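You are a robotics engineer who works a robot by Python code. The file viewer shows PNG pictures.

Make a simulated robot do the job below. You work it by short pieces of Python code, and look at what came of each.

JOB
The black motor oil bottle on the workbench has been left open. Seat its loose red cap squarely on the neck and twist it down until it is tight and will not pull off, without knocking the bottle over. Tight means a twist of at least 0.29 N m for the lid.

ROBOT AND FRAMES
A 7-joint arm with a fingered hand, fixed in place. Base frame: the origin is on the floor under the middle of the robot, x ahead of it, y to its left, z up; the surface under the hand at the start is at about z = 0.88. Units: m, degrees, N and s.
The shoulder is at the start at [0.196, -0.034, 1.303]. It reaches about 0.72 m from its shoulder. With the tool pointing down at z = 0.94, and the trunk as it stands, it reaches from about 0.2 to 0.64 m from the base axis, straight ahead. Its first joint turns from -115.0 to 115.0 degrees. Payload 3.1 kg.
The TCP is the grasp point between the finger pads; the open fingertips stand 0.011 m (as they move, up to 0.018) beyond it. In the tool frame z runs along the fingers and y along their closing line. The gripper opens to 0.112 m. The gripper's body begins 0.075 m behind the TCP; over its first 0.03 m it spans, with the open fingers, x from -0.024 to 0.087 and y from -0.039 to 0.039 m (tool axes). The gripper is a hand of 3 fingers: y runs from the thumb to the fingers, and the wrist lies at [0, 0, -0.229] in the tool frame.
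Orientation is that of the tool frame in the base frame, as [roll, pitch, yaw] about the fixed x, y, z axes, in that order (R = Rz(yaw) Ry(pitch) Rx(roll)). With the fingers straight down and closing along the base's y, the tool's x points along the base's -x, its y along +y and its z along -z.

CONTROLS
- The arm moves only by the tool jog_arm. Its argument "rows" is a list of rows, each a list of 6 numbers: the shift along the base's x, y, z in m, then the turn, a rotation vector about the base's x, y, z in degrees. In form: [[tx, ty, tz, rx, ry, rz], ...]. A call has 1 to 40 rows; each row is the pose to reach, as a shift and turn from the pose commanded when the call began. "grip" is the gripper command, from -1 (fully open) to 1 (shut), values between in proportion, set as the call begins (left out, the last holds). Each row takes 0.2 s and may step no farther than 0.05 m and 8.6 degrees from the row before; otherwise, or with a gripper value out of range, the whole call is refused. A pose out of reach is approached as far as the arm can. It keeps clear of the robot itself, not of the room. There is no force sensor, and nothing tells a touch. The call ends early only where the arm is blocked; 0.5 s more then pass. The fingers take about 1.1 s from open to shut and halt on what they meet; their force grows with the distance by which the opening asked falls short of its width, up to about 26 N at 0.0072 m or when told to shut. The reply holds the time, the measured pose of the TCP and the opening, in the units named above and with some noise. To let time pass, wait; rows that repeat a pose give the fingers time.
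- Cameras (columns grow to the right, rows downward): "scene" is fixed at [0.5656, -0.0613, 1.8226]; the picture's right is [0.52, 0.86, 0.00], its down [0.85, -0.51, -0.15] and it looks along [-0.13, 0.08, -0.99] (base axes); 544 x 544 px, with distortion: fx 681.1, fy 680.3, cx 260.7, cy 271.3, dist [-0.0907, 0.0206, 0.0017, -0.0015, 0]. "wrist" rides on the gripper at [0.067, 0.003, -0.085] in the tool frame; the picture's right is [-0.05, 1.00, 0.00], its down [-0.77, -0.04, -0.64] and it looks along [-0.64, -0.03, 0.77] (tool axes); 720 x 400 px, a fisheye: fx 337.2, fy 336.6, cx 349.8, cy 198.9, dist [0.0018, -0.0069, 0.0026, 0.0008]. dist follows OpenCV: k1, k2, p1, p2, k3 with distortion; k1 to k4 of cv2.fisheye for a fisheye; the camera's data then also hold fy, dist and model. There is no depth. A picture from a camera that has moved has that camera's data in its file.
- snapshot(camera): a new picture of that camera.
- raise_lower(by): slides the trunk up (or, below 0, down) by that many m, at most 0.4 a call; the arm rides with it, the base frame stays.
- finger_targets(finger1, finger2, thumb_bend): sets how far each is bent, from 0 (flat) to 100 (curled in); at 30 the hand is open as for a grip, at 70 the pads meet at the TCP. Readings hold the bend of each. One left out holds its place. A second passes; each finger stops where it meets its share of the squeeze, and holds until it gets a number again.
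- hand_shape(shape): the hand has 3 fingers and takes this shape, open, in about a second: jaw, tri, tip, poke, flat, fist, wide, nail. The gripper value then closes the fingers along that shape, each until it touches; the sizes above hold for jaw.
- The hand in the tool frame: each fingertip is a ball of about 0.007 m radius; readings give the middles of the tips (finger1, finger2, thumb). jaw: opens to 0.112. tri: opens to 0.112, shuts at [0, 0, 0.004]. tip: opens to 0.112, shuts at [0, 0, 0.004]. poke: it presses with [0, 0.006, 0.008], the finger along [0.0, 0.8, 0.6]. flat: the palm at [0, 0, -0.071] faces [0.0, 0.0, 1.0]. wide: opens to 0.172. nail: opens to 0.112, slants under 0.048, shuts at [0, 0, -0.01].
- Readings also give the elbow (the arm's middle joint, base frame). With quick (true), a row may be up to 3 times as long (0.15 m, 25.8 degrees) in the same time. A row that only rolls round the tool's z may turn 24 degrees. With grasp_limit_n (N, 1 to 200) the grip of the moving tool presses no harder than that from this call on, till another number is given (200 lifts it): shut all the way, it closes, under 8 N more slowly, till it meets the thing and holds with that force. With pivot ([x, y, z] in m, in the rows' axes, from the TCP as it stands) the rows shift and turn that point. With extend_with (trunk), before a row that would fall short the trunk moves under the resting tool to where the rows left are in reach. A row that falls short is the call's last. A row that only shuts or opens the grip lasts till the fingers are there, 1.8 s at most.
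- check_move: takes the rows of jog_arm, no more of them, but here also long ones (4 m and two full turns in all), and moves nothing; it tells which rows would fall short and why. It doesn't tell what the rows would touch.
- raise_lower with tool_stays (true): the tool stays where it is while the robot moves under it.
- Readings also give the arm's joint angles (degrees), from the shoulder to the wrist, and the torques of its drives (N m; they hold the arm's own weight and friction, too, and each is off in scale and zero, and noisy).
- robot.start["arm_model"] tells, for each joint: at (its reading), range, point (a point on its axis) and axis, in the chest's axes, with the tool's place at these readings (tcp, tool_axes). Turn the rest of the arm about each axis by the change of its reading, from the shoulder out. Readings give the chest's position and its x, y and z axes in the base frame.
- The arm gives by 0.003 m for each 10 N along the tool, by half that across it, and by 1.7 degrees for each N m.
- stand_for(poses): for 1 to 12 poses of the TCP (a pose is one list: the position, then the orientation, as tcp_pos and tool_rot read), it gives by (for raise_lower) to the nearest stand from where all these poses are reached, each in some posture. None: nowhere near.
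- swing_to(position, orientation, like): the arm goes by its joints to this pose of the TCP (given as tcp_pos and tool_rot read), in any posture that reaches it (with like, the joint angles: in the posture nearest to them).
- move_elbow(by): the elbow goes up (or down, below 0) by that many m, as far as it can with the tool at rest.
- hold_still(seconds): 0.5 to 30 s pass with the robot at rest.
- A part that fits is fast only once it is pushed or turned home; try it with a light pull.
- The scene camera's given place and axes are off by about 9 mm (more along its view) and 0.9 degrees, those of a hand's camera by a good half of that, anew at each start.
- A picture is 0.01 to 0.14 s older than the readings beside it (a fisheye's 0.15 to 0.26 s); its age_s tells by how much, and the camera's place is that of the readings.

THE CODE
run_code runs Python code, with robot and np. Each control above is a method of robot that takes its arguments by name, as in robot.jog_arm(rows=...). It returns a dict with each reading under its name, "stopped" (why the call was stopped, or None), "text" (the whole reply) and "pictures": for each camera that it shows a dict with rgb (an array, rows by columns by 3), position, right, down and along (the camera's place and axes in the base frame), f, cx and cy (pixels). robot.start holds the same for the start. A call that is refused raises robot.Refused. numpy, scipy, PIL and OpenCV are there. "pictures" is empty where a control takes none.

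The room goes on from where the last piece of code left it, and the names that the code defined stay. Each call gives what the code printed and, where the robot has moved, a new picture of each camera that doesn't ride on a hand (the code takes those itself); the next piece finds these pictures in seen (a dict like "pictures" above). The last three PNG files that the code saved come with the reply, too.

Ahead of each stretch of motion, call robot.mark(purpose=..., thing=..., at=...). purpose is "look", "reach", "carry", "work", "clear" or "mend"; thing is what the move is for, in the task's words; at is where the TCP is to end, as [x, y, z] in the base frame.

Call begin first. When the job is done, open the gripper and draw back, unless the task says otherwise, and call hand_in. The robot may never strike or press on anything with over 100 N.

Request:
begin()

```text
The code runs in /workdir/runs/start0.
time_s: 0.0
tcp_pos: [0.4214, 0.0283, 1.253]
tool_rot: [-180.0, 0.0, -179.9]
grip_width: 0.1122
shape: jaw
bend: [30.0, 30.0, 30.0]
fingertips: [[0.0102, 0.0616, 0.0052], [-0.01, 0.0617, 0.0047], [0.0002, -0.0637, 0.0036]]
joint angles: [13.9, -29.1, -4.1, 122.3, 0.0, 61.9, -74.8]
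joint torques: [0.12, -0.33, -3.93, -3.12, 0.04, 0.02, 0.0]
elbow: [0.2095, -0.0289, 1.561]
trunk travel left (down, up): [-0.9, 0.09]
chest position: [0.0017, 0.0014, 1.3223]
chest axes: [[1.0, 0.0004, -0.0012], [-0.0004, 1.0, -0.0009], [0.0012, 0.0009, 1.0]]
at 0 s; pictures: scene
```

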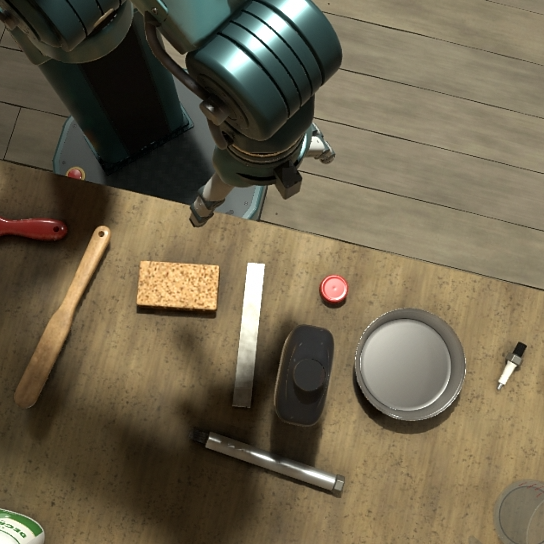

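```python
import numpy as np, cv2, json
from PIL import Image
print({k:v for k,v in robot.start.items() if k not in ('pictures',)})
s=robot.snapshot(camera='scene'); w=robot.snapshot(camera='wrist')
S0=s['pictures']['scene']; W0=w['pictures']['wrist']
print({k:v for k,v in S0.items() if k!='rgb'}); print({k:v for k,v in W0.items() if k!='rgb'})
Image.fromarray(W0['rgb']).resize((1440,800),Image.LANCZOS).save('w0.png')
Image.fromarray(S0['rgb'][250:450,230:430]).resize((1000,1000),Image.BICUBIC).save('s0.png')
```

```text
{'stopped': None, 'text': 'time_s: 0.0\ntcp_pos: [0.4214, 0.0283, 1.253]\ntool_rot: [-180.0, 0.0, -179.9]\ngrip_width: 0.1122\nshape: jaw\nbend: [30.0, 30.0, 30.0]\nfingertips: [[0.0102, 0.0616, 0.0052], [-0.01, 0.0617, 0.0047], [0.0002, -0.0637, 0.0036]]\njoint angles: [13.9, -29.1, -4.1, 122.3, 0.0, 61.9, -74.8]\njoint torques: [0.12, -0.33, -3.93, -3.12, 0.04, 0.02, 0.0]\nelbow: [0.2095, -0.0289, 1.561]\ntrunk travel left (down, up): [-0.9, 0.09]\nchest position: [0.0017, 0.0014, 1.3223]\nchest axes: [[1.0, 0.0004, -0.0012], [-0.0004, 1.0, -0.0009], [0.0012, 0.0009, 1.0]]', 'time_s': 0.0, 'tcp_pos': [0.4214, 0.0283, 1.253], 'tool_rot': [-180.0, 0.0, -179.9], 'grip_width': 0.1122, 'shape': 'jaw', 'bend': [30.0, 30.0, 30.0], 'fingertips': [[0.0102, 0.0616, 0.0052], [-0.01, 0.0617, 0.0047], [0.0002, -0.0637, 0.0036]], 'joint angles': [13.9, -29.1, -4.1, 122.3, 0.0, 61.9, -74.8], 'joint torques': [0.12, -0.33, -3.93, -3.12, 0.04, 0.02, 0.0], 'elbow': [0.2095, -0.0289, 1.561], 'trunk travel left (down, up)': [-0.9, 0.09], 'chest position': [0.0017, 0.0014, 1.3223], 'chest axes': [[1.0, 0.0004, -0.0012], [-0.0004, 1.0, -0.0009], [0.0012, 0.0009, 1.0]], 'arm_model': {'at': [13.94, -29.14, -4.15, 122.28, 0.0, 61.88, -74.83], 'range': [[-112.0, 112.0], [-135.0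, 135.0], [-18.0, 155.0], [2.0, 147.0], [-164.0, 164.0], [-115.0, 115.0], [-172.0, 172.0]], 'point': [[0.0586, -0.0011, -0.0998], [0.1943, -0.0349, -0.0197], [0.1943, -0.0349, 0.0003], [0.2098, -0.0309, 0.2376], [0.2869, -0.0099, 0.2329], [0.4184, 0.0258, 0.1603], [0.4185, 0.0259, 0.0903]], 'axis': [[0.0012, 0.0009, -1.0], [0.0012, 0.0009, -1.0], [-0.2621, 0.965, 0.0006], [-0.2621, 0.965, 0.0006], [0.8516, 0.2316, -0.4703], [-0.2621, 0.965, 0.0005], [0.0011, 0.0008, -1.0]], 'slides': [False, False, False, False, False, False, False], 'tcp': [0.4186, 0.026, -0.0684], 'tool_axes': [[-1.0, -0.0004, -0.0011], [-0.0004, 1.0, 0.0008], [0.0011, 0.0008, -1.0]]}}
{'position': array([ 0.5656, -0.0613,  1.8226]), 'right': array([0.5156, 0.8568, 0.    ]), 'down': array([ 0.8473, -0.5099, -0.1484]), 'along': array([-0.1272,  0.0765, -0.9889]), 'f': 681.1, 'cx': 260.7, 'cy': 271.3, 'fy': 680.3, 'dist': array([-0.0907,  0.0206,  0.0017, -0.0015,  0.    ]), 'model': 'radial', 'age_s': 0.104}
{'position': array([0.3551, 0.0322, 1.339 ]), 'right': array([ 4.540e-02,  9.989e-01, -4.000e-04]), 'down': array([ 0.7711, -0.0348,  0.6357]), 'along': array([ 0.6351, -0.0292, -0.7719]), 'f': 337.2, 'cx': 349.8, 'cy': 198.9, 'fy': 336.6, 'dist': array([ 0.0018, -0.0069,  0.0026,  0.0008]), 'model': 'fisheye', 'age_s': 0.242}
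at 0 s; pictures: w0.png, s0.png
```

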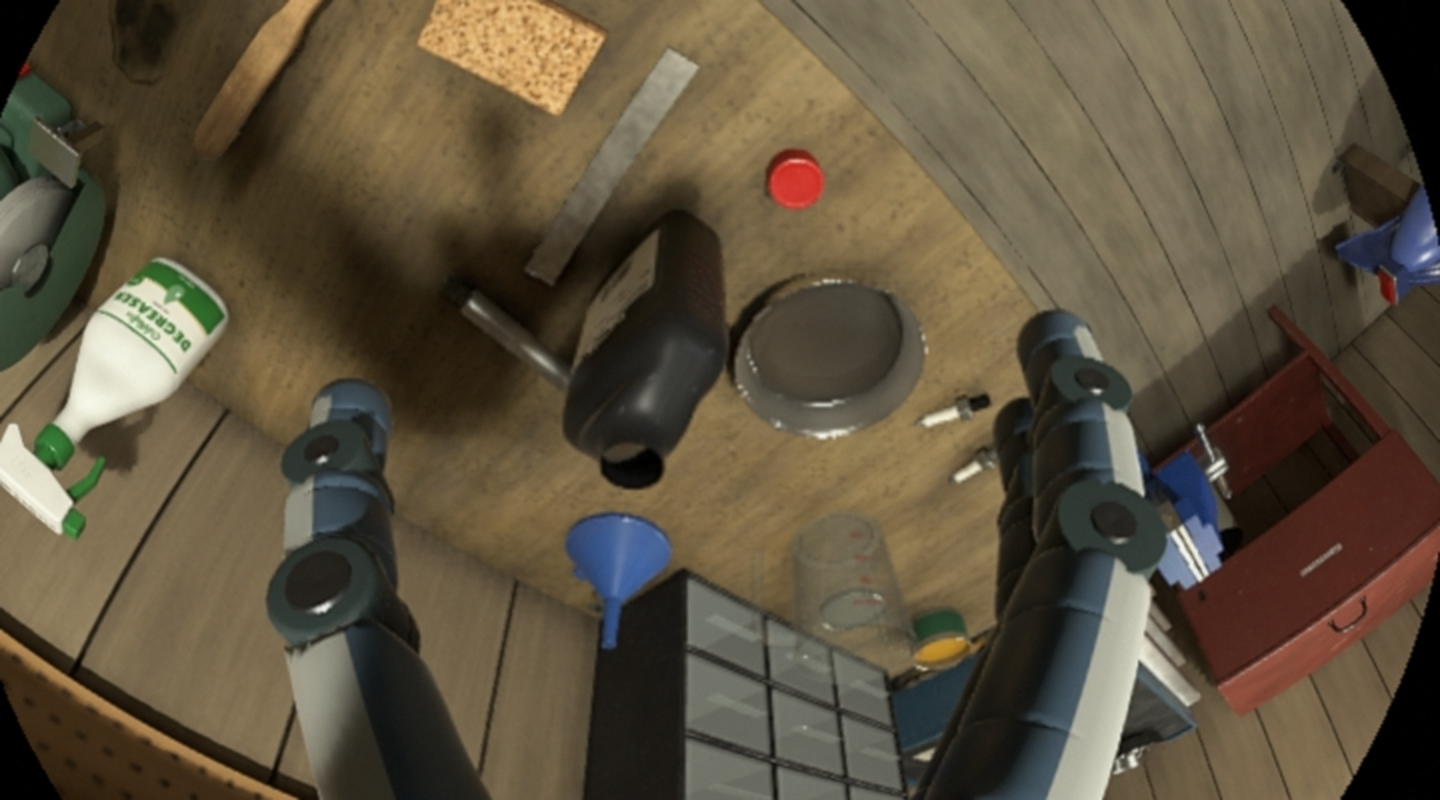

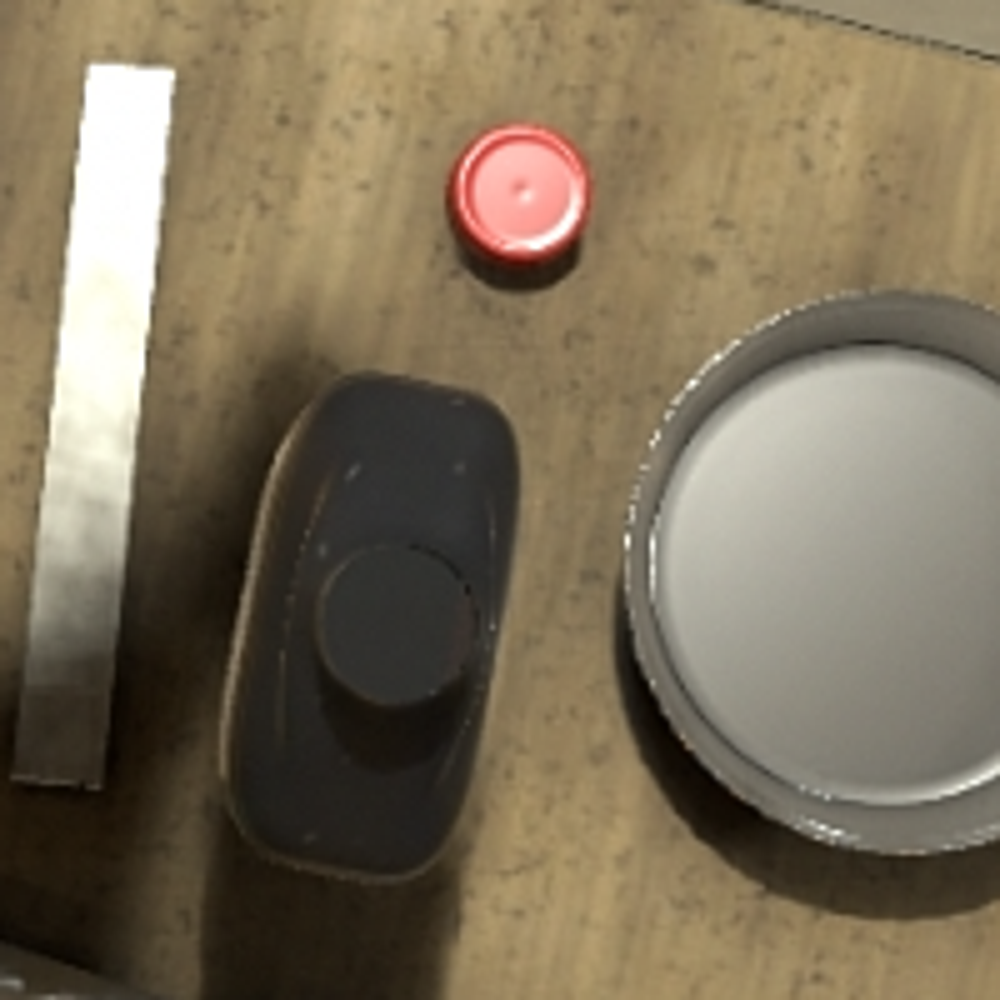

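```python
from scipy.spatial.transform import Rotation as Rot
def Kof(P): return np.array([[P['f'],0,P['cx']],[0,P['fy'],P['cy']],[0,0,1.]])
def Rc(P): return np.array([P['right'],P['down'],P['along']]).T
def ray(P,uv):
    p=np.array(uv,float).reshape(-1,1,2)
    if P['model']=='fisheye': n=cv2.fisheye.undistortPoints(p,Kof(P),np.array(P['dist'],float))
    else: n=cv2.undistortPoints(p,Kof(P),np.array(P['dist'],float))
    n=n.reshape(-1,2); d=np.c_[n,np.ones(len(n))]@Rc(P).T
    d/=np.linalg.norm(d,axis=1)[:,None]
    return d if len(d)>1 else d[0]
def proj(P,X):
    X=np.array(X,float).reshape(-1,3); c=(X-P['position'])@Rc(P)
    if P['model']=='fisheye':
        r=np.hypot(c[:,0],c[:,1]); th=np.arctan2(r,c[:,2]); k=P['dist']
        td=th*(1+k[0]*th**2+k[1]*th**4+k[2]*th**6+k[3]*th**8)
        uv=np.c_[P['f']*td*c[:,0]/r+P['cx'],P['fy']*td*c[:,1]/r+P['cy']]
    else: uv=cv2.projectPoints(c.reshape(-1,1,3),np.zeros(3),np.zeros(3),Kof(P),np.array(P['dist'],float))[0].reshape(-1,2)
    return uv if len(uv)>1 else uv[0]
def onz(P,uv,z):
    d=ray(P,uv); 
    if d.ndim==1: return P['position']+d*(z-P['position'][2])/d[2]
    return P['position']+d*((z-P['position'][2])/d[:,2])[:,None]
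def tri(obs):
    A=np.zeros((3,3));b=np.zeros(3)
    for P,uv in obs:
        d=ray(P,uv);M=np.eye(3)-np.outer(d,d);A+=M;b+=M@P['position']
    X=np.linalg.solve(A,b)
    return X,[np.round(np.cross(ray(P,uv),X-P['position']),4) for P,uv in obs]
def crop(P,u0,v0,u1,v1,k,name,gam=1.0,pts=None):
    im=P['rgb'][v0:v1,u0:u1].astype(float)/255
    im=(im**gam*255).astype(np.uint8)
    im=cv2.resize(im,None,fx=k,fy=k,interpolation=cv2.INTER_CUBIC)
    if pts is not None:
        for i,pp in enumerate(pts):
            col=[(0,255,0),(0,255,255),(255,255,0),(255,0,255)][i%4]
            for p in np.array(pp).reshape(-1,2):
                cv2.circle(im,(int(round((p[0]-u0+.5)*k-.5)),int(round((p[1]-v0+.5)*k-.5))),1,col,-1)
    Image.fromarray(im).save(name)
print('cap',tri([(S0,(334.1,287.6)),(W0,(397.7,90.5))]))
print('neck',tri([(S0,(308.9,374.5)),(W0,(315.7,232.7))]))
print('ruler1',tri([(S0,(247.3,262.5)),(W0,(334.5,23.5))]))
print('ruler2',tri([(S0,(264.7,263.4)),(W0,(349.3,32.5))]))
print('ruler3',tri([(S0,(232.3,405.5)),(W0,(262.5,134.5))]))
print('ruler4',tri([(S0,(250,407.5)),(W0,(276,142))]))
crop(W0,260,60,440,260,5,'w0.png',0.6)
```

```text
cap (array([0.51895484, 0.08504447, 0.91613862]), [array([ 0.0031, -0.0002, -0.0002]), array([-0.0029,  0.0003, -0.0011])])
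neck (array([ 0.59357535, -0.01586942,  1.09992883]), [array([ 0.0027, -0.0007,  0.0001]), array([-0.0019,  0.0006, -0.002 ])])
ruler1 (array([0.42772439, 0.00502747, 0.89491481]), [array([ 0.004 , -0.0015, -0.0007]), array([-0.004 ,  0.0015, -0.0007])])
ruler2 (array([0.44099626, 0.02404857, 0.89745783]), [array([ 0.0033, -0.001 , -0.0005]), array([-0.0033,  0.001 , -0.0007])])
ruler3 (array([ 0.58417675, -0.11298331,  0.89880544]), [array([ 0.0029, -0.0015,  0.0001]), array([-0.0025,  0.0012, -0.0017])])
ruler4 (array([ 0.59845054, -0.09400664,  0.89960193]), [array([ 0.0029, -0.0013,  0.0002]), array([-0.0025,  0.0011, -0.0017])])
at 0 s; pictures: w0.png
```

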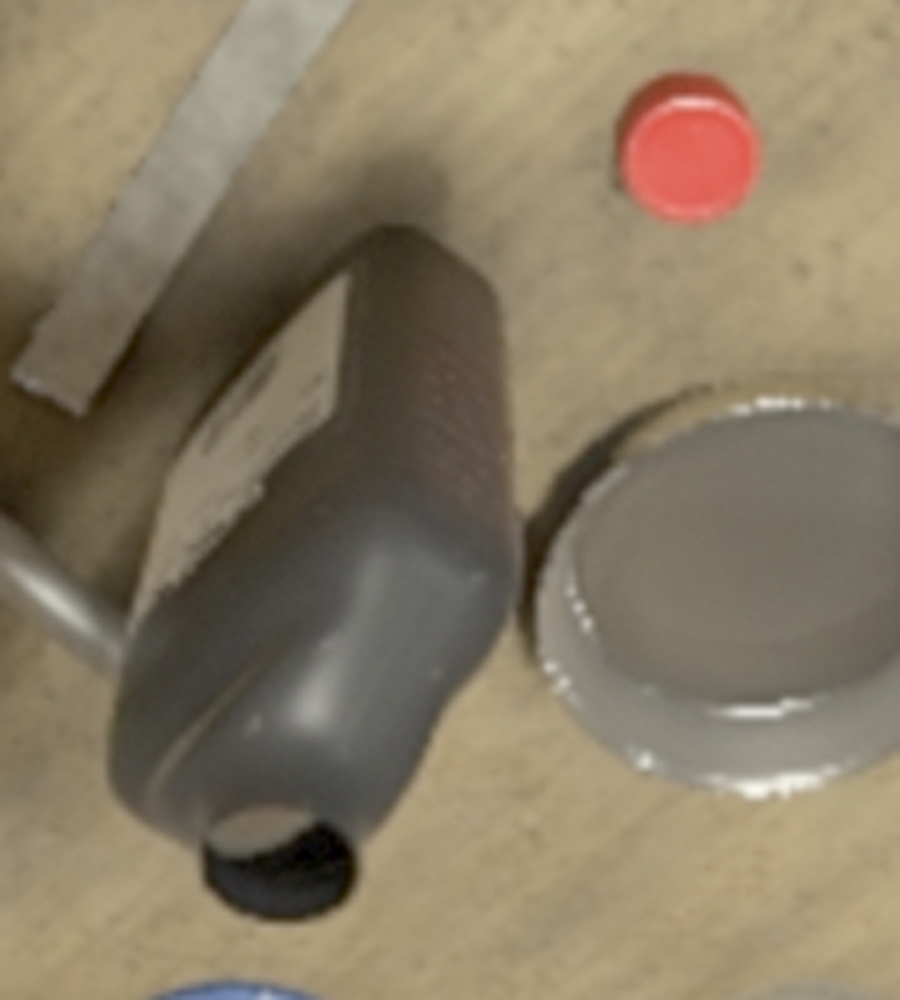

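```python
LOG=[]; VIEWS=[]
def Rof(r): return Rot.from_euler('xyz',r['tool_rot'],degrees=True)
def show(r):
    print('t',r['time_s'],'stopped',r['stopped'],'tcp',r['tcp_pos'],'rot',r['tool_rot'],'w',r['grip_width'])
    print('   q',r['joint angles'],'tq',r['joint torques']); print('   tips',r['fingertips'],'bend',r['bend'],'chest',r['chest position'])
def snap(cam='wrist'):
    r=robot.snapshot(camera=cam); P=r['pictures'][cam]; P['r']={k:v for k,v in r.items() if k not in('pictures','text')}
    return P
print(w['text'])
for i in range(5): print(robot.snapshot(camera='wrist')['text'].replace('\n',' | ')[:420])
CMD=np.array([0.4214,0.0283,1.253]); YAW=0.0
def ease(n):
    t=np.arange(1,n+1)/n
    return 0.5*t+0.5*(3*t**2-2*t**3)
def rows_to(p,dyaw=0,n=6):
    d=np.array(p)-CMD
    return [[*(d*s),0,0,dyaw*s] for s in ease(n)]
def go(rows,**kw):
    global CMD,YAW
    rows=[[float(x) for x in r] for r in rows]
    r=robot.jog_arm(rows=rows,**kw); CMD=CMD+np.array(rows[-1][:3]); YAW+=rows[-1][5]
    LOG.append({k:v for k,v in r.items() if k!='pictures'}); show(r); return r
rows=rows_to([0.475,0.066,1.11],0,6)
print(robot.check_move(rows=[[float(x) for x in r] for r in rows])['text'])
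robot.mark(purpose='reach',thing='red cap',at=[0.519,0.085,0.905])
r=go(rows,grip=-0.2)
import time
time.sleep(0.3)
W1=snap(); print({k:v for k,v in W1.items() if k!='rgb'})
Image.fromarray(W1['rgb']).resize((1440,800),Image.LANCZOS).save('w1.png')
```

```text
taken
taken
taken
taken
taken
taken
every row is in reach
fingertips at the last pose, as now bent (base frame): [[0.464, 0.127, 1.106], [0.484, 0.127, 1.106], [0.474, 0.002, 1.107]]
t 2.3 stopped None tcp [0.4761, 0.0665, 1.11] rot [-180.0, 0.0, -179.8] w 0.0671
   q [9.6, -27.3, 28.2, 119.8, -0.1, 32.0, -72.3] tq [0.55, -0.19, -7.52, -2.04, 0.07, 0.06, -0.06]
   tips [[0.0104, 0.0396, 0.004], [-0.0095, 0.0401, 0.0036], [0.0002, -0.0409, 0.0033]] bend [46.0, 46.0, 46.0] chest [0.0025, 0.0016, 1.3232]
{'position': array([0.4085, 0.0691, 1.1954]), 'right': array([4.52e-02, 9.99e-01, 2.00e-04]), 'down': array([ 0.7717, -0.035 ,  0.6351]), 'along': array([ 0.6344, -0.0286, -0.7725]), 'f': 337.2, 'cx': 349.8, 'cy': 198.9, 'fy': 336.6, 'dist': array([ 0.0018, -0.0069,  0.0026,  0.0008]), 'model': 'fisheye', 'age_s': 0.232, 'r': {'stopped': None, 'taken': ''}}
at 2 s; pictures: scene, w1.png
```

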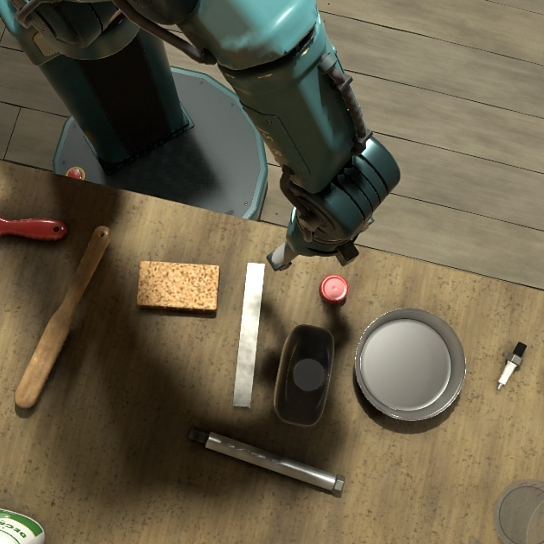

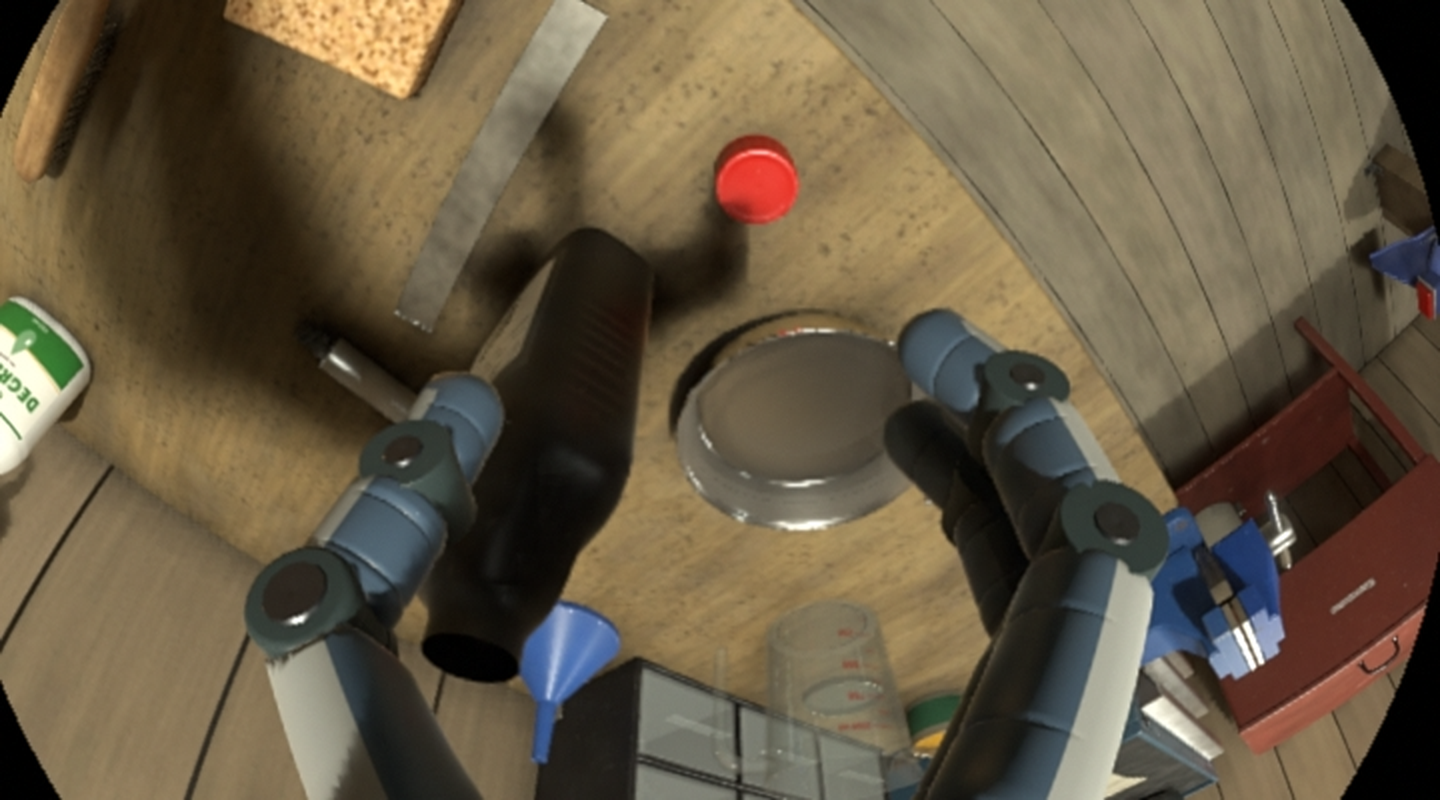

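```python
crop(W1,190,270,310,370,8,'a.png',0.45)
crop(W1,340,55,420,125,12,'b.png',1.0)
S1=snap('scene')
crop(S1,260,265,360,435,6,'c.png',0.6)
print('cap',tri([(W1,(378.3,93)),(W0,(397.7,91))]))
print('neck',tri([(W1,(235,328.3)),(W0,(315.5,232.1))]))
for a,b in [((303.5,8),(349.3,32.5)),((197.5,156.5),(262.5,134.5)),((215.5,166),(276,142))]: print(tri([(W1,a),(W0,b)]))
ps=[snap()['position'] for i in range(12)]
print(np.mean(ps,0),np.std(ps,0))
```

```text
cap (array([0.52625136, 0.09047119, 0.89862886]), [array([ 0.0001, -0.0006, -0.    ]), array([-0.0001,  0.0006,  0.0001])])
neck (array([ 0.59946273, -0.01483627,  1.09360264]), [array([ 0.0001, -0.0003,  0.0004]), array([-0.0002,  0.0003, -0.0003])])
(array([0.44264446, 0.02755642, 0.89294499]), [array([-0.0002, -0.0003,  0.    ]), array([0.0002, 0.0003, 0.    ])])
(array([ 0.59019127, -0.11336261,  0.88883886]), [array([-0.    , -0.0005,  0.0003]), array([-0.    ,  0.0005, -0.0002])])
(array([ 0.60507371, -0.09425257,  0.88874111]), [array([ 0.    , -0.0006,  0.0003]), array([-0.0001,  0.0006, -0.0002])])
[0.4085 0.0691 1.1954] [5.55111512e-17 1.38777878e-17 2.22044605e-16]
at 2 s; pictures: a.png, b.png, c.png
```

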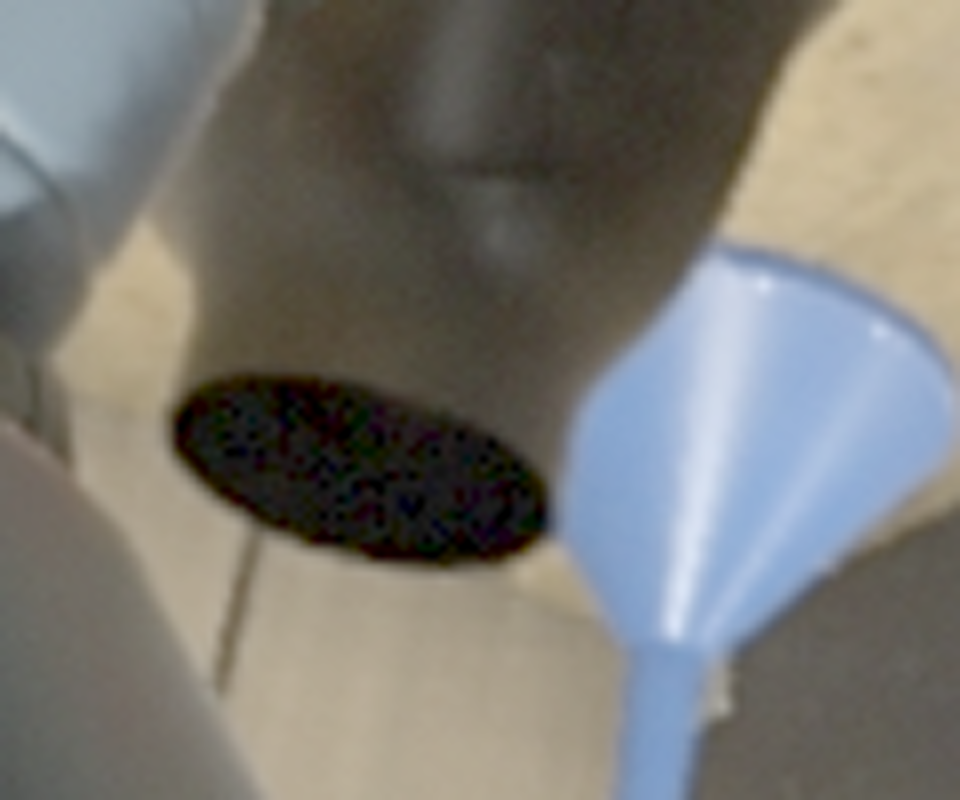

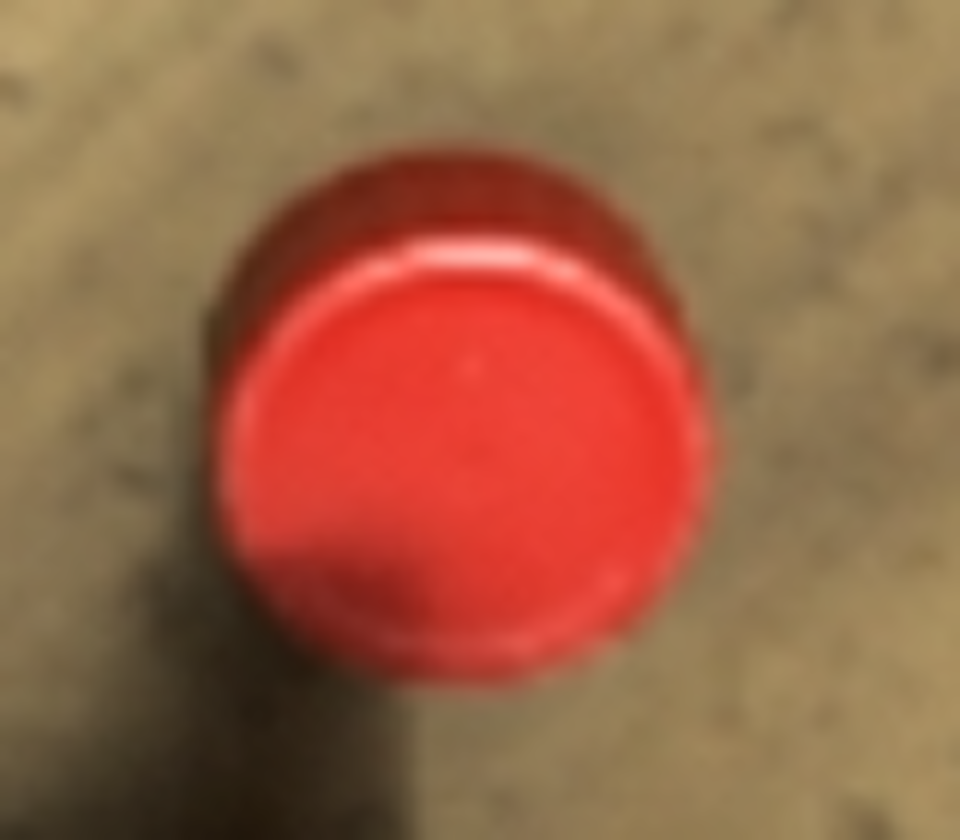

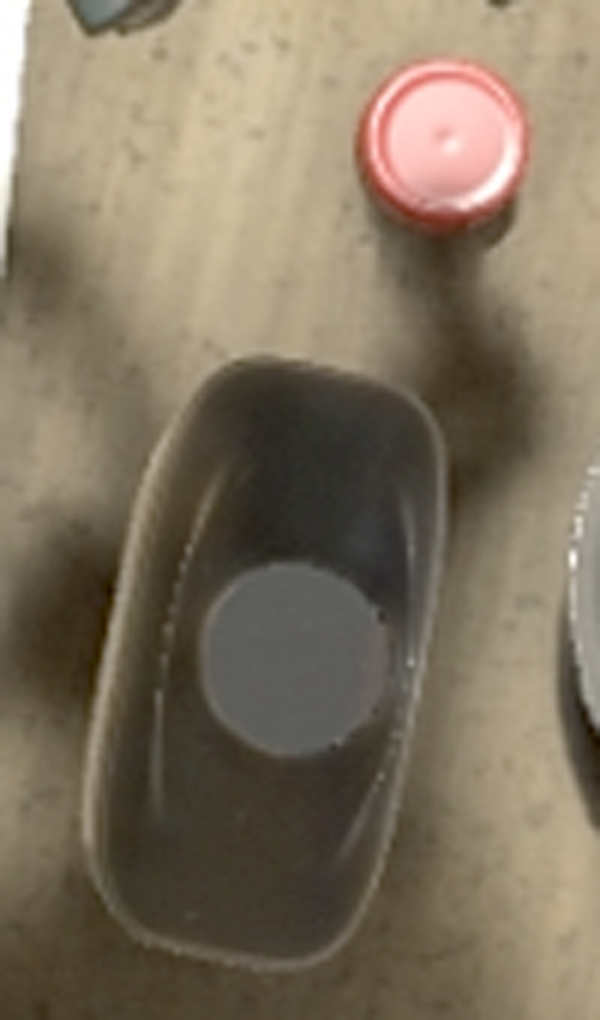

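```python
W0['r']={k:v for k,v in robot.start.items() if k not in('pictures','text')}; W1['r']=LOG[-1]
def sph(P,X,rad,n=60):
    d=X-P['position']; L=np.linalg.norm(d); d=d/L
    a=np.cross(d,[0,0,1.]);a/=np.linalg.norm(a);b=np.cross(d,a)
    s=rad/L;t=np.linspace(0,2*np.pi,n)
    return proj(P,P['position']+np.sqrt(1-s*s)*d+s*(np.cos(t)[:,None]*a+np.sin(t)[:,None]*b))
def tipsW(P):
    r=P['r']; return np.array(r['tcp_pos'])+Rof(r).apply(r['fingertips'])
for P in (W0,W1):
    R=Rof(P['r']).as_matrix(); print(R.T@(P['position']-P['r']['tcp_pos']), np.round(R.T@Rc(P),4).T)
crop(W0,130,140,580,270,3,'a.png',0.7,[sph(W0,X,0.007) for X in tipsW(W0)])
crop(W1,180,140,530,270,4,'b.png',0.7,[sph(W1,X,0.007) for X in tipsW(W1)])
```

```text
[ 0.06629309  0.00401571 -0.086     ] [[-4.710e-02  9.988e-01  4.000e-04]
 [-7.710e-01 -3.610e-02 -6.357e-01]
 [-6.350e-01 -3.030e-02  7.719e-01]]
[ 0.06759051  0.00283595 -0.0854    ] [[-4.870e-02  9.988e-01 -2.000e-04]
 [-7.716e-01 -3.770e-02 -6.351e-01]
 [-6.343e-01 -3.080e-02  7.725e-01]]
at 2 s; pictures: a.png, b.png
```

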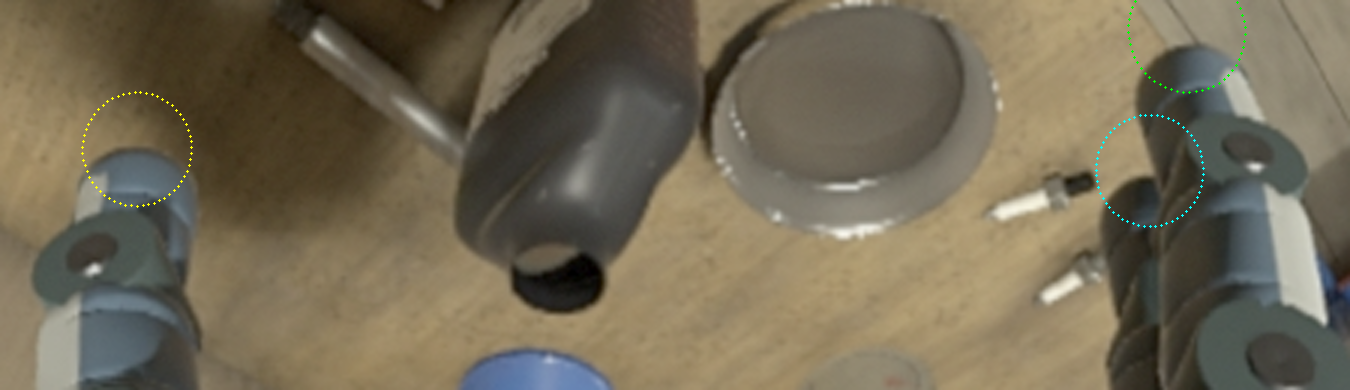

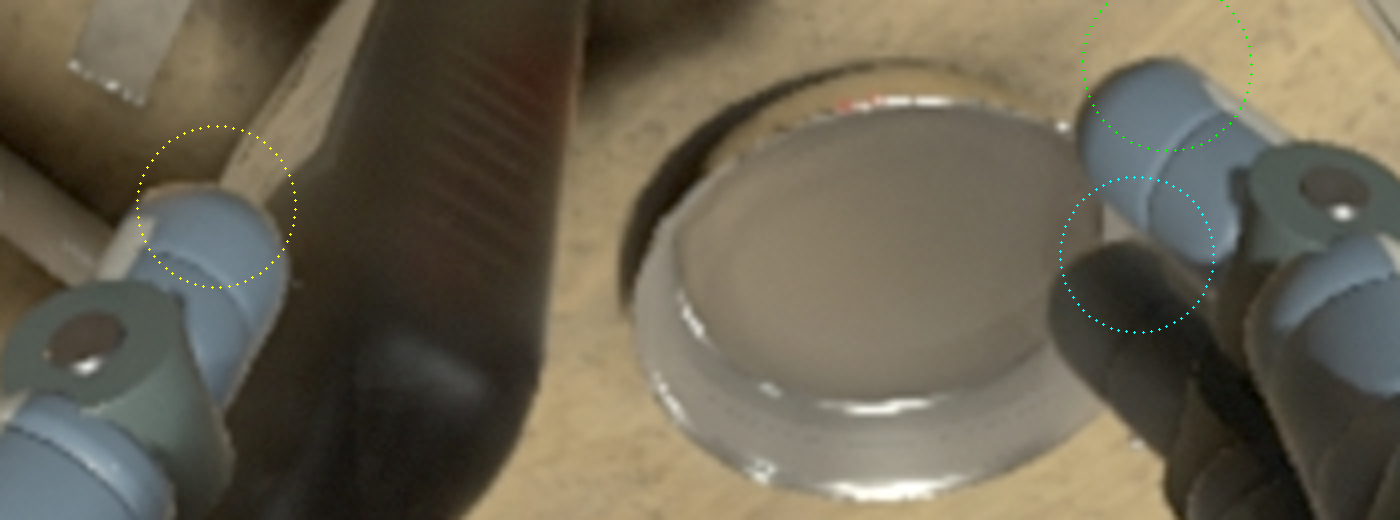

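```python
from scipy.optimize import least_squares
from scipy.ndimage import map_coordinates, gaussian_filter
def ortho(P,z,x0=0.38,x1=0.72,y0=-0.25,y1=0.25,res=0.0007):
    xs=np.arange(x0,x1,res); ys=np.arange(y0,y1,res)
    X,Y=np.meshgrid(xs,ys,indexing='ij'); pts=np.c_[X.ravel(),Y.ravel(),np.full(X.size,z)]
    uv=proj(P,pts).reshape(X.shape+(2,)).astype(np.float32)
    return cv2.remap(P['rgb'],uv[...,0],uv[...,1],cv2.INTER_CUBIC),xs,ys
def avgsnap(cam,n=6):
    Ps=[snap(cam) for i in range(n)]; P=dict(Ps[0]); 
    print('diff',np.abs(Ps[0]['rgb'].astype(float)-Ps[1]['rgb']).mean())
    P['rgb']=np.round(np.mean([p['rgb'].astype(float) for p in Ps],0)).astype(np.uint8); return P
W1a=avgsnap('wrist'); W1a['r']=W1['r']; W1=W1a
S1=avgsnap('scene')
o=[ortho(P,0.882)[0] for P in (W0,W1,S1)]
Image.fromarray(np.vstack(o)).save('a.png')
```

```text
diff 6.890483796296296
diff 0.8485359447087658
at 2 s; pictures: a.png
```

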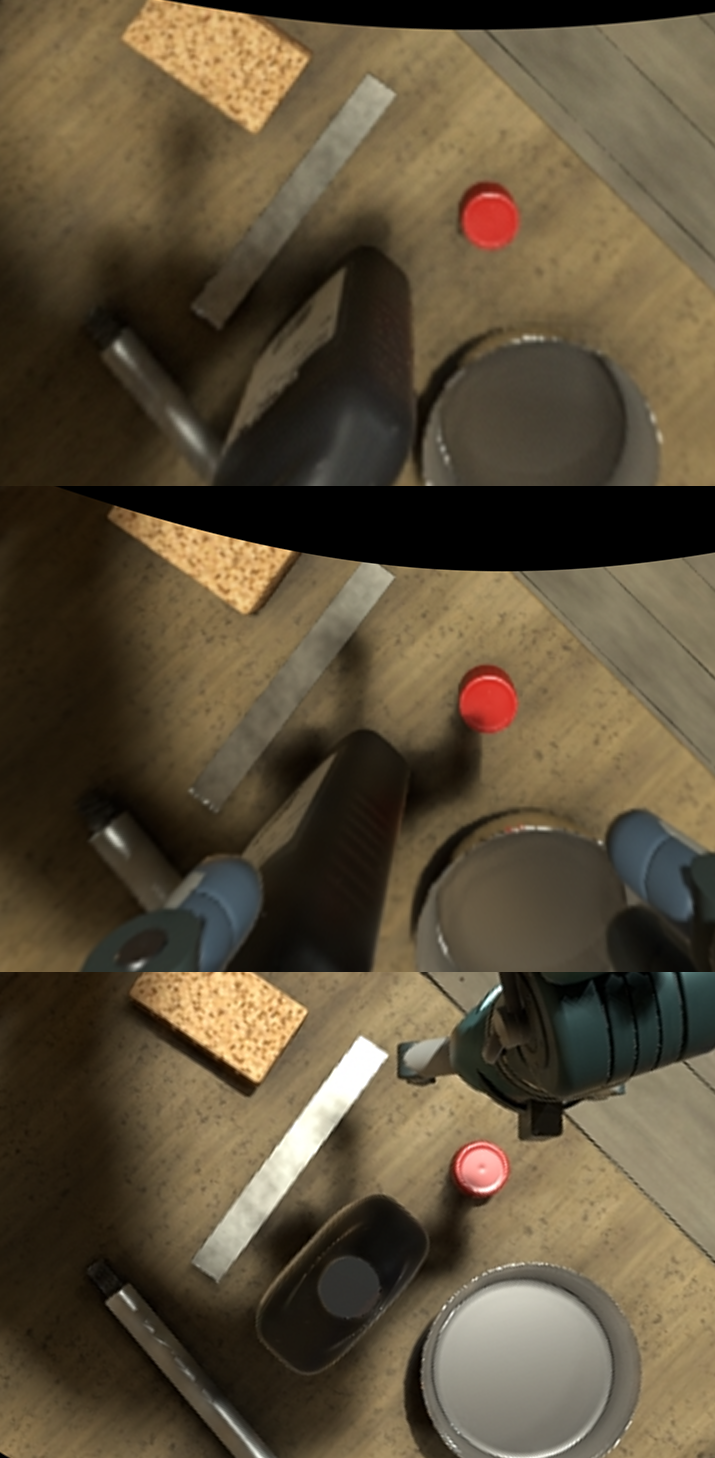

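```python
def hp(im):
    g=np.log(im.astype(np.float32).mean(2)+8); return (gaussian_filter(g,1.2)-gaussian_filter(g,7)).astype(np.float32)
def tablemask(im):
    f=im.astype(float)+1; r,g,b=f[...,0],f[...,1],f[...,2]
    m=(r>35)&(r/g>1.08)&(r/g<1.42)&(g/b>1.3)&(g/b<2.2)&(r<200)
    return m
def matches(PA,PB,z,search=22,h=20,step=22,thr=0.6,**kw):
    A,xs,ys=ortho(PA,z,**kw);B,_,_=ortho(PB,z,**kw);a,b=hp(A),hp(B);ma,mb=tablemask(A),tablemask(B)
    res=xs[1]-xs[0];out=[]
    for i in range(h+search,A.shape[0]-h-search,step):
        for j in range(h+search,A.shape[1]-h-search,step):
            if ma[i-h:i+h+1,j-h:j+h+1].mean()<0.97: continue
            c=cv2.matchTemplate(b[i-h-search:i+h+search+1,j-h-search:j+h+search+1],a[i-h:i+h+1,j-h:j+h+1],cv2.TM_CCOEFF_NORMED)
            k,l=np.unravel_index(c.argmax(),c.shape)
            if c[k,l]<thr or min(k,l)==0 or max(k,l)==2*search: continue
            dk=0.5*(c[k-1,l]-c[k+1,l])/(c[k-1,l]-2*c[k,l]+c[k+1,l]);dl=0.5*(c[k,l-1]-c[k,l+1])/(c[k,l-1]-2*c[k,l]+c[k,l+1])
            ii,jj=i+k-search,j+l-search
            if mb[ii-h:ii+h+1,jj-h:jj+h+1].mean()<0.97: continue
            XA=[xs[i],ys[j],z];XB=[xs[i]+(k+dk-search)*res,ys[j]+(l+dl-search)*res,z]
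            out.append([*proj(PA,XA),*proj(PB,XB),c[k,l],XB[0]-XA[0],XB[1]-XA[1]])
    return np.array(out)
big=dict(x0=0.36,x1=0.80,y0=-0.32,y1=0.34)
M={}
M['W0','W1']=matches(W0,W1,0.882,**big);M['W1','S']=matches(W1,S1,0.882,search=28,**big);M['W0','S']=matches(W0,S0,0.882,search=28,**big)
for k,m in M.items(): print(k,len(m),np.median(m[:,4:],0),m[:,5:].std(0))
# nominal mount
MT=np.array([0.067,0.003,-0.085]); MR=Rot.from_matrix(Rof(W1['r']).as_matrix().T@Rc(W1))
def edgefit(P,c0,rad,a0,a1,n=25):
    g=P['rgb'].astype(float); pts=[]
    for a in np.radians(np.linspace(a0,a1,n)):
        d=np.array([np.cos(a),-np.sin(a)]); s=np.arange(rad-5,rad+5,0.1); q=np.array(c0)+s[:,None]*d
        v=np.stack([map_coordinates(g[...,k],[q[:,1],q[:,0]],order=3) for k in range(3)],1)
        dv=np.linalg.norm(np.gradient(gaussian_filter(v,(5,0)),axis=0),axis=1); pts.append(q[dv.argmax()])
    return np.array(pts)
TE={'W0':[edgefit(W0,(528,174.7),19.5,60,180),edgefit(W0,(514,217.7),18.5,95,180),edgefit(W0,(175.3,208),19.5,0,110)],
    'W1':[edgefit(W1,(470.1,175.4),21,70,210),edgefit(W1,(461.1,219.6),19.5,90,210),edgefit(W1,(232.1,205.9),20,-20,110)]}
crop(W0,130,140,580,270,3,'a.png',0.7,TE['W0']);crop(W1,180,140,530,270,4,'b.png',0.7,TE['W1'])
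```

```text
('W0', 'W1') 130 [ 8.97737741e-01 -2.02286099e-03 -1.51246077e-04] [0.00158833 0.00198412]
('W1', 'S') 126 [ 0.87485725 -0.00547455 -0.00312855] [0.00437212 0.0035355 ]
('W0', 'S') 243 [ 0.86851668 -0.00686946 -0.00326781] [0.00261712 0.0033621 ]
at 2 s; pictures: a.png, b.png
```

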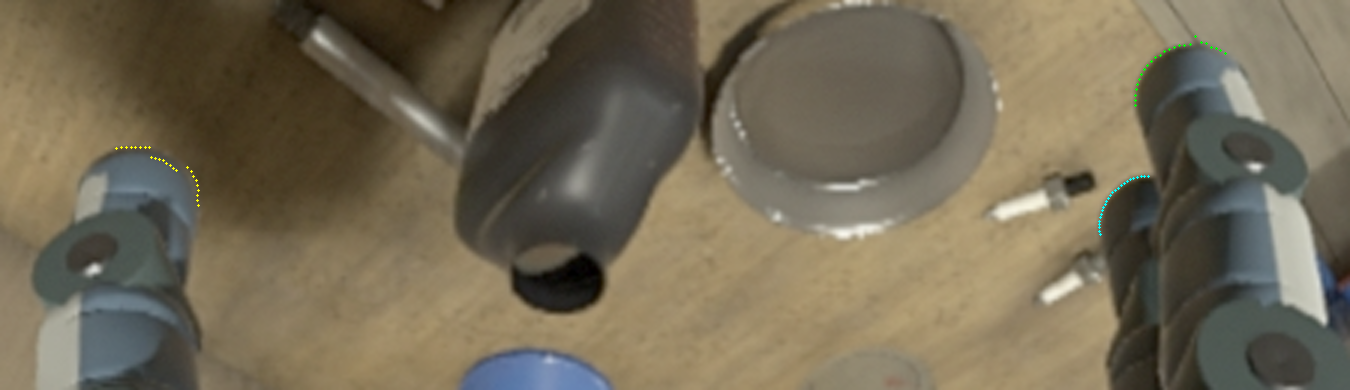

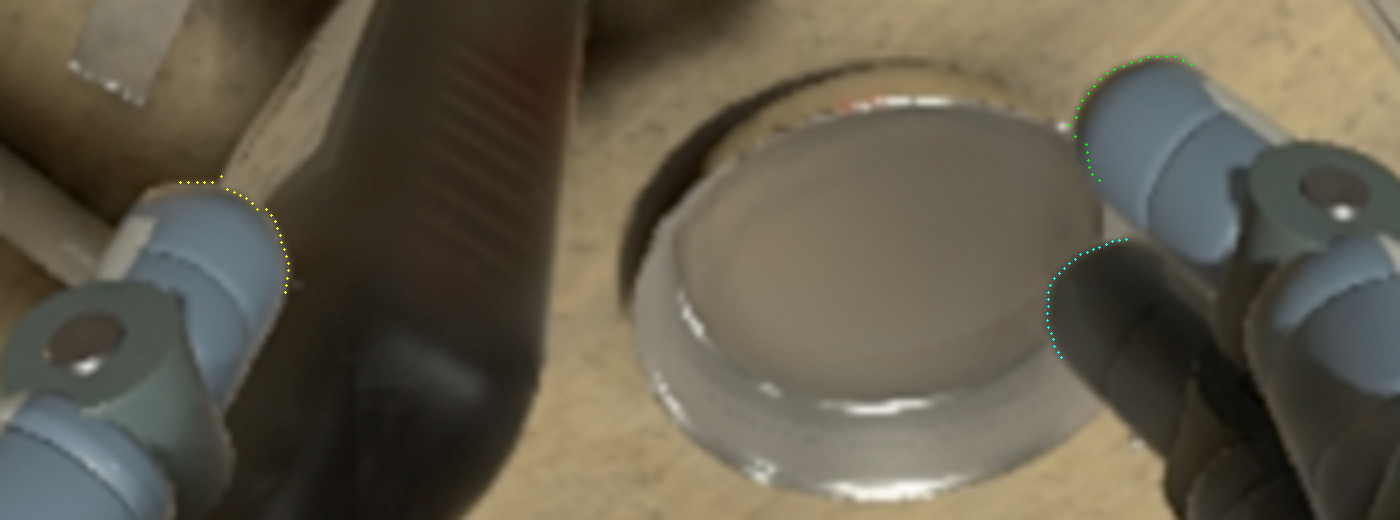

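```python
MT=np.array([0.0669,0.0033,-0.0855])
MR=Rot.from_matrix([Rof(P['r']).as_matrix().T@Rc(P) for P in (W0,W1)]).mean()
PICS={'W0':W0,'W1':W1,'S':S1}
def toolpose(P):
    R=Rot.from_matrix(Rc(P))*MR.inv(); return P['position']-R.apply(MT),R
def setpose(P,p,R):
    Q=dict(P); m=R.as_matrix(); Q['position']=p;Q['right'],Q['down'],Q['along']=m[:,0],m[:,1],m[:,2]; return Q
def mount(x): return MT+x[0:3], Rot.from_rotvec(x[3:6])*MR
def camtool(P,x): return setpose(P,*mount(x))
def corr(P,x,e=np.zeros(6)):
    if P['model']!='fisheye': return setpose(P,P['position']+x[6:9],Rot.from_rotvec(x[9:12])*Rot.from_matrix(Rc(P)))
    p,R=toolpose(P); p=p+e[:3]; R=Rot.from_rotvec(e[3:])*R; mt,mr=mount(x)
    return setpose(P,p+R.apply(mt),R*mr)
PTS={'neck':{'W0':(315.5,232.1),'W1':(234.8,328.1),'S':(308.8,374.5)},'cap':{'W0':(397.8,91.0),'W1':(378.3,92.9),'S':(333.8,287.9)}}
def solve(sp=0.0005,sr=0.1,stip=0.0005,verbose=True):
    wn=[k for k in PICS if k[0]=='W']
    def cams(x): 
        C={k:corr(PICS[k],x,x[14+6*i:20+6*i]) for i,k in enumerate(wn)}; C['S']=corr(PICS['S'],x); return C
    def f(x):
        C=cams(x); res=[x[0:3]/0.004,x[3:6]/np.radians(0.4),x[6:9]/0.007,x[9:12]/np.radians(0.7),[(x[12]-0.88)/0.01,(x[13]-0.007)/0.0005]]
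        for i,k in enumerate(wn): res+= [x[14+6*i:17+6*i]/sp,x[17+6*i:20+6*i]/np.radians(sr)]
        for (a,b),m in M.items():
            if len(m)<2: continue
            d=(onz(C[a],m[:,0:2],x[12])-onz(C[b],m[:,2:4],x[12]))[:,:2].ravel()/0.0004
            res.append(d/(1+d*d/2)**0.35)
        for k,E in TE.items():
            Ct=camtool(PICS[k],x)
            for tip,e in zip(PICS[k]['r']['fingertips'],E):
                if e is None: continue
                tip=np.array(tip); 
                d=(np.linalg.norm(np.cross(ray(Ct,e),tip-Ct['position']),axis=1)-x[13])/stip
                res.append(d/(1+d*d/2)**0.35*np.sqrt(3/len(e)))
        for n,o in PTS.items():
            X,rr=None,None
            A=np.zeros((3,3));b=np.zeros(3);Ms=[]
            for k,uv in o.items():
                d=ray(C[k],uv);Mm=np.eye(3)-np.outer(d,d);A+=Mm;b+=Mm@C[k]['position'];Ms.append((Mm,C[k]['position']))
            X=np.linalg.solve(A,b); res+=[Mm@(X-p)/0.0004 for Mm,p in Ms]
        return np.concatenate(res)
    x0=np.zeros(14+6*len(wn));x0[12]=0.88;x0[13]=0.007
    s=least_squares(f,x0,x_scale=0.001); x=s.x; sd=np.sqrt(np.diag(np.linalg.inv(s.jac.T@s.jac)))
    if verbose:
        np.set_printoptions(precision=4,suppress=True,linewidth=160)
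        print('cost',s.cost,len(s.fun));print('mount d',x[:3],sd[:3],np.degrees(x[3:6]),np.degrees(sd[3:6]));print('scene d',x[6:9],np.degrees(x[9:12]));print('table',x[12],sd[12],'tip r',x[13])
        for i,k in enumerate(wn): print(k,x[14+6*i:17+6*i],np.degrees(x[17+6*i:20+6*i]))
    C=cams(x)
    for n,o in PTS.items(): print(n,tri([(C[k],uv) for k,uv in o.items()]))
    return x,C
X,C=solve()
for P in (W0,W1): print(toolpose(P)[0],toolpose(P)[1].as_euler('xyz',degrees=True))
```

```text
cost 290.86872664275194 1192
mount d [ 0.0047 -0.0002  0.0028] [0.0005 0.0004 0.0008] [-0.0967  0.5002 -0.2583] [0.0748 0.0768 0.2363]
scene d [-0.0017 -0.0048  0.003 ] [ 0.6946  0.0862 -0.1175]
table 0.882751906299346 0.0018497891064467125 tip r 0.006891469065740977
W0 [ 0.     -0.0005 -0.0007] [0.0769 0.0078 0.0055]
W1 [0.     0.0005 0.0007] [-0.0455  0.0209 -0.0225]
neck (array([ 0.5907, -0.0132,  1.0907]), [array([-0.0002, -0.0002, -0.0001]), array([-0.0001,  0.0003, -0.0004]), array([ 0.0006, -0.0002,  0.    ])])
cap (array([0.5152, 0.0909, 0.9021]), [array([ 0.0001, -0.0003, -0.    ]), array([-0.0001,  0.0003, -0.    ]), array([ 0.0001, -0.    , -0.    ])])
[0.422  0.029  1.2535] [-179.9823    0.0248 -179.8562]
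[0.4754 0.066  1.1099] [ 179.9824   -0.0249 -179.8438]
at 2 s; pictures: none, as the robot has not moved
```

```python
tgt=np.array([0.5150,0.0895,0.94]); d=tgt-CMD; n=7
s=ease(n); sxy=np.clip(s/0.85,0,1)
rows=[[d[0]*a,d[1]*a,d[2]*b,0,0,0] for a,b in zip(sxy,s)]
print(robot.check_move(rows=[[float(x) for x in r] for r in rows])['text'])
r=go(rows)
time.sleep(0.3)
W2=avgsnap('wrist');W2['r']=LOG[-1]
print(toolpose(W2)[0],toolpose(W2)[1].as_euler('xyz',degrees=True))
def circ(c,rad,n=72):
    t=np.linspace(0,2*np.pi,n,endpoint=False);return np.array(c)+rad*np.c_[np.cos(t),np.sin(t),0*t]
C2=corr(W2,X);Ct=camtool(W2,X)
crop(W2,0,0,720,400,2,'a.png',0.8,[proj(C2,circ([0.5152,0.0909,0.902],0.019)),proj(C2,circ([0.5152,0.0909,0.8828],0.019))]+[sph(Ct,np.array(t),0.007) for t in r['fingertips']])
```

```text
every row is in reach
fingertips at the last pose, as now bent (base frame): [[0.504, 0.128, 0.937], [0.524, 0.128, 0.937], [0.514, 0.047, 0.938]]
t 4.2 stopped None tcp [0.5133, 0.09, 0.9408] rot [-180.0, -0.1, -179.8] w 0.0671
   q [4.7, -22.8, 68.3, 95.1, -0.1, 16.7, -71.9] tq [0.55, -0.35, -9.61, -1.4, 0.0, -0.05, -0.05]
   tips [[0.0104, 0.0396, 0.004], [-0.0095, 0.0401, 0.0036], [0.0002, -0.0409, 0.0033]] bend [46.0, 46.0, 46.0] chest [0.003, 0.002, 1.3232]
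diff 2.7135243055555556
[0.513  0.0919 0.9407] [-179.8484   -0.2268 -179.784 ]
at 4 s; pictures: scene, a.png
```

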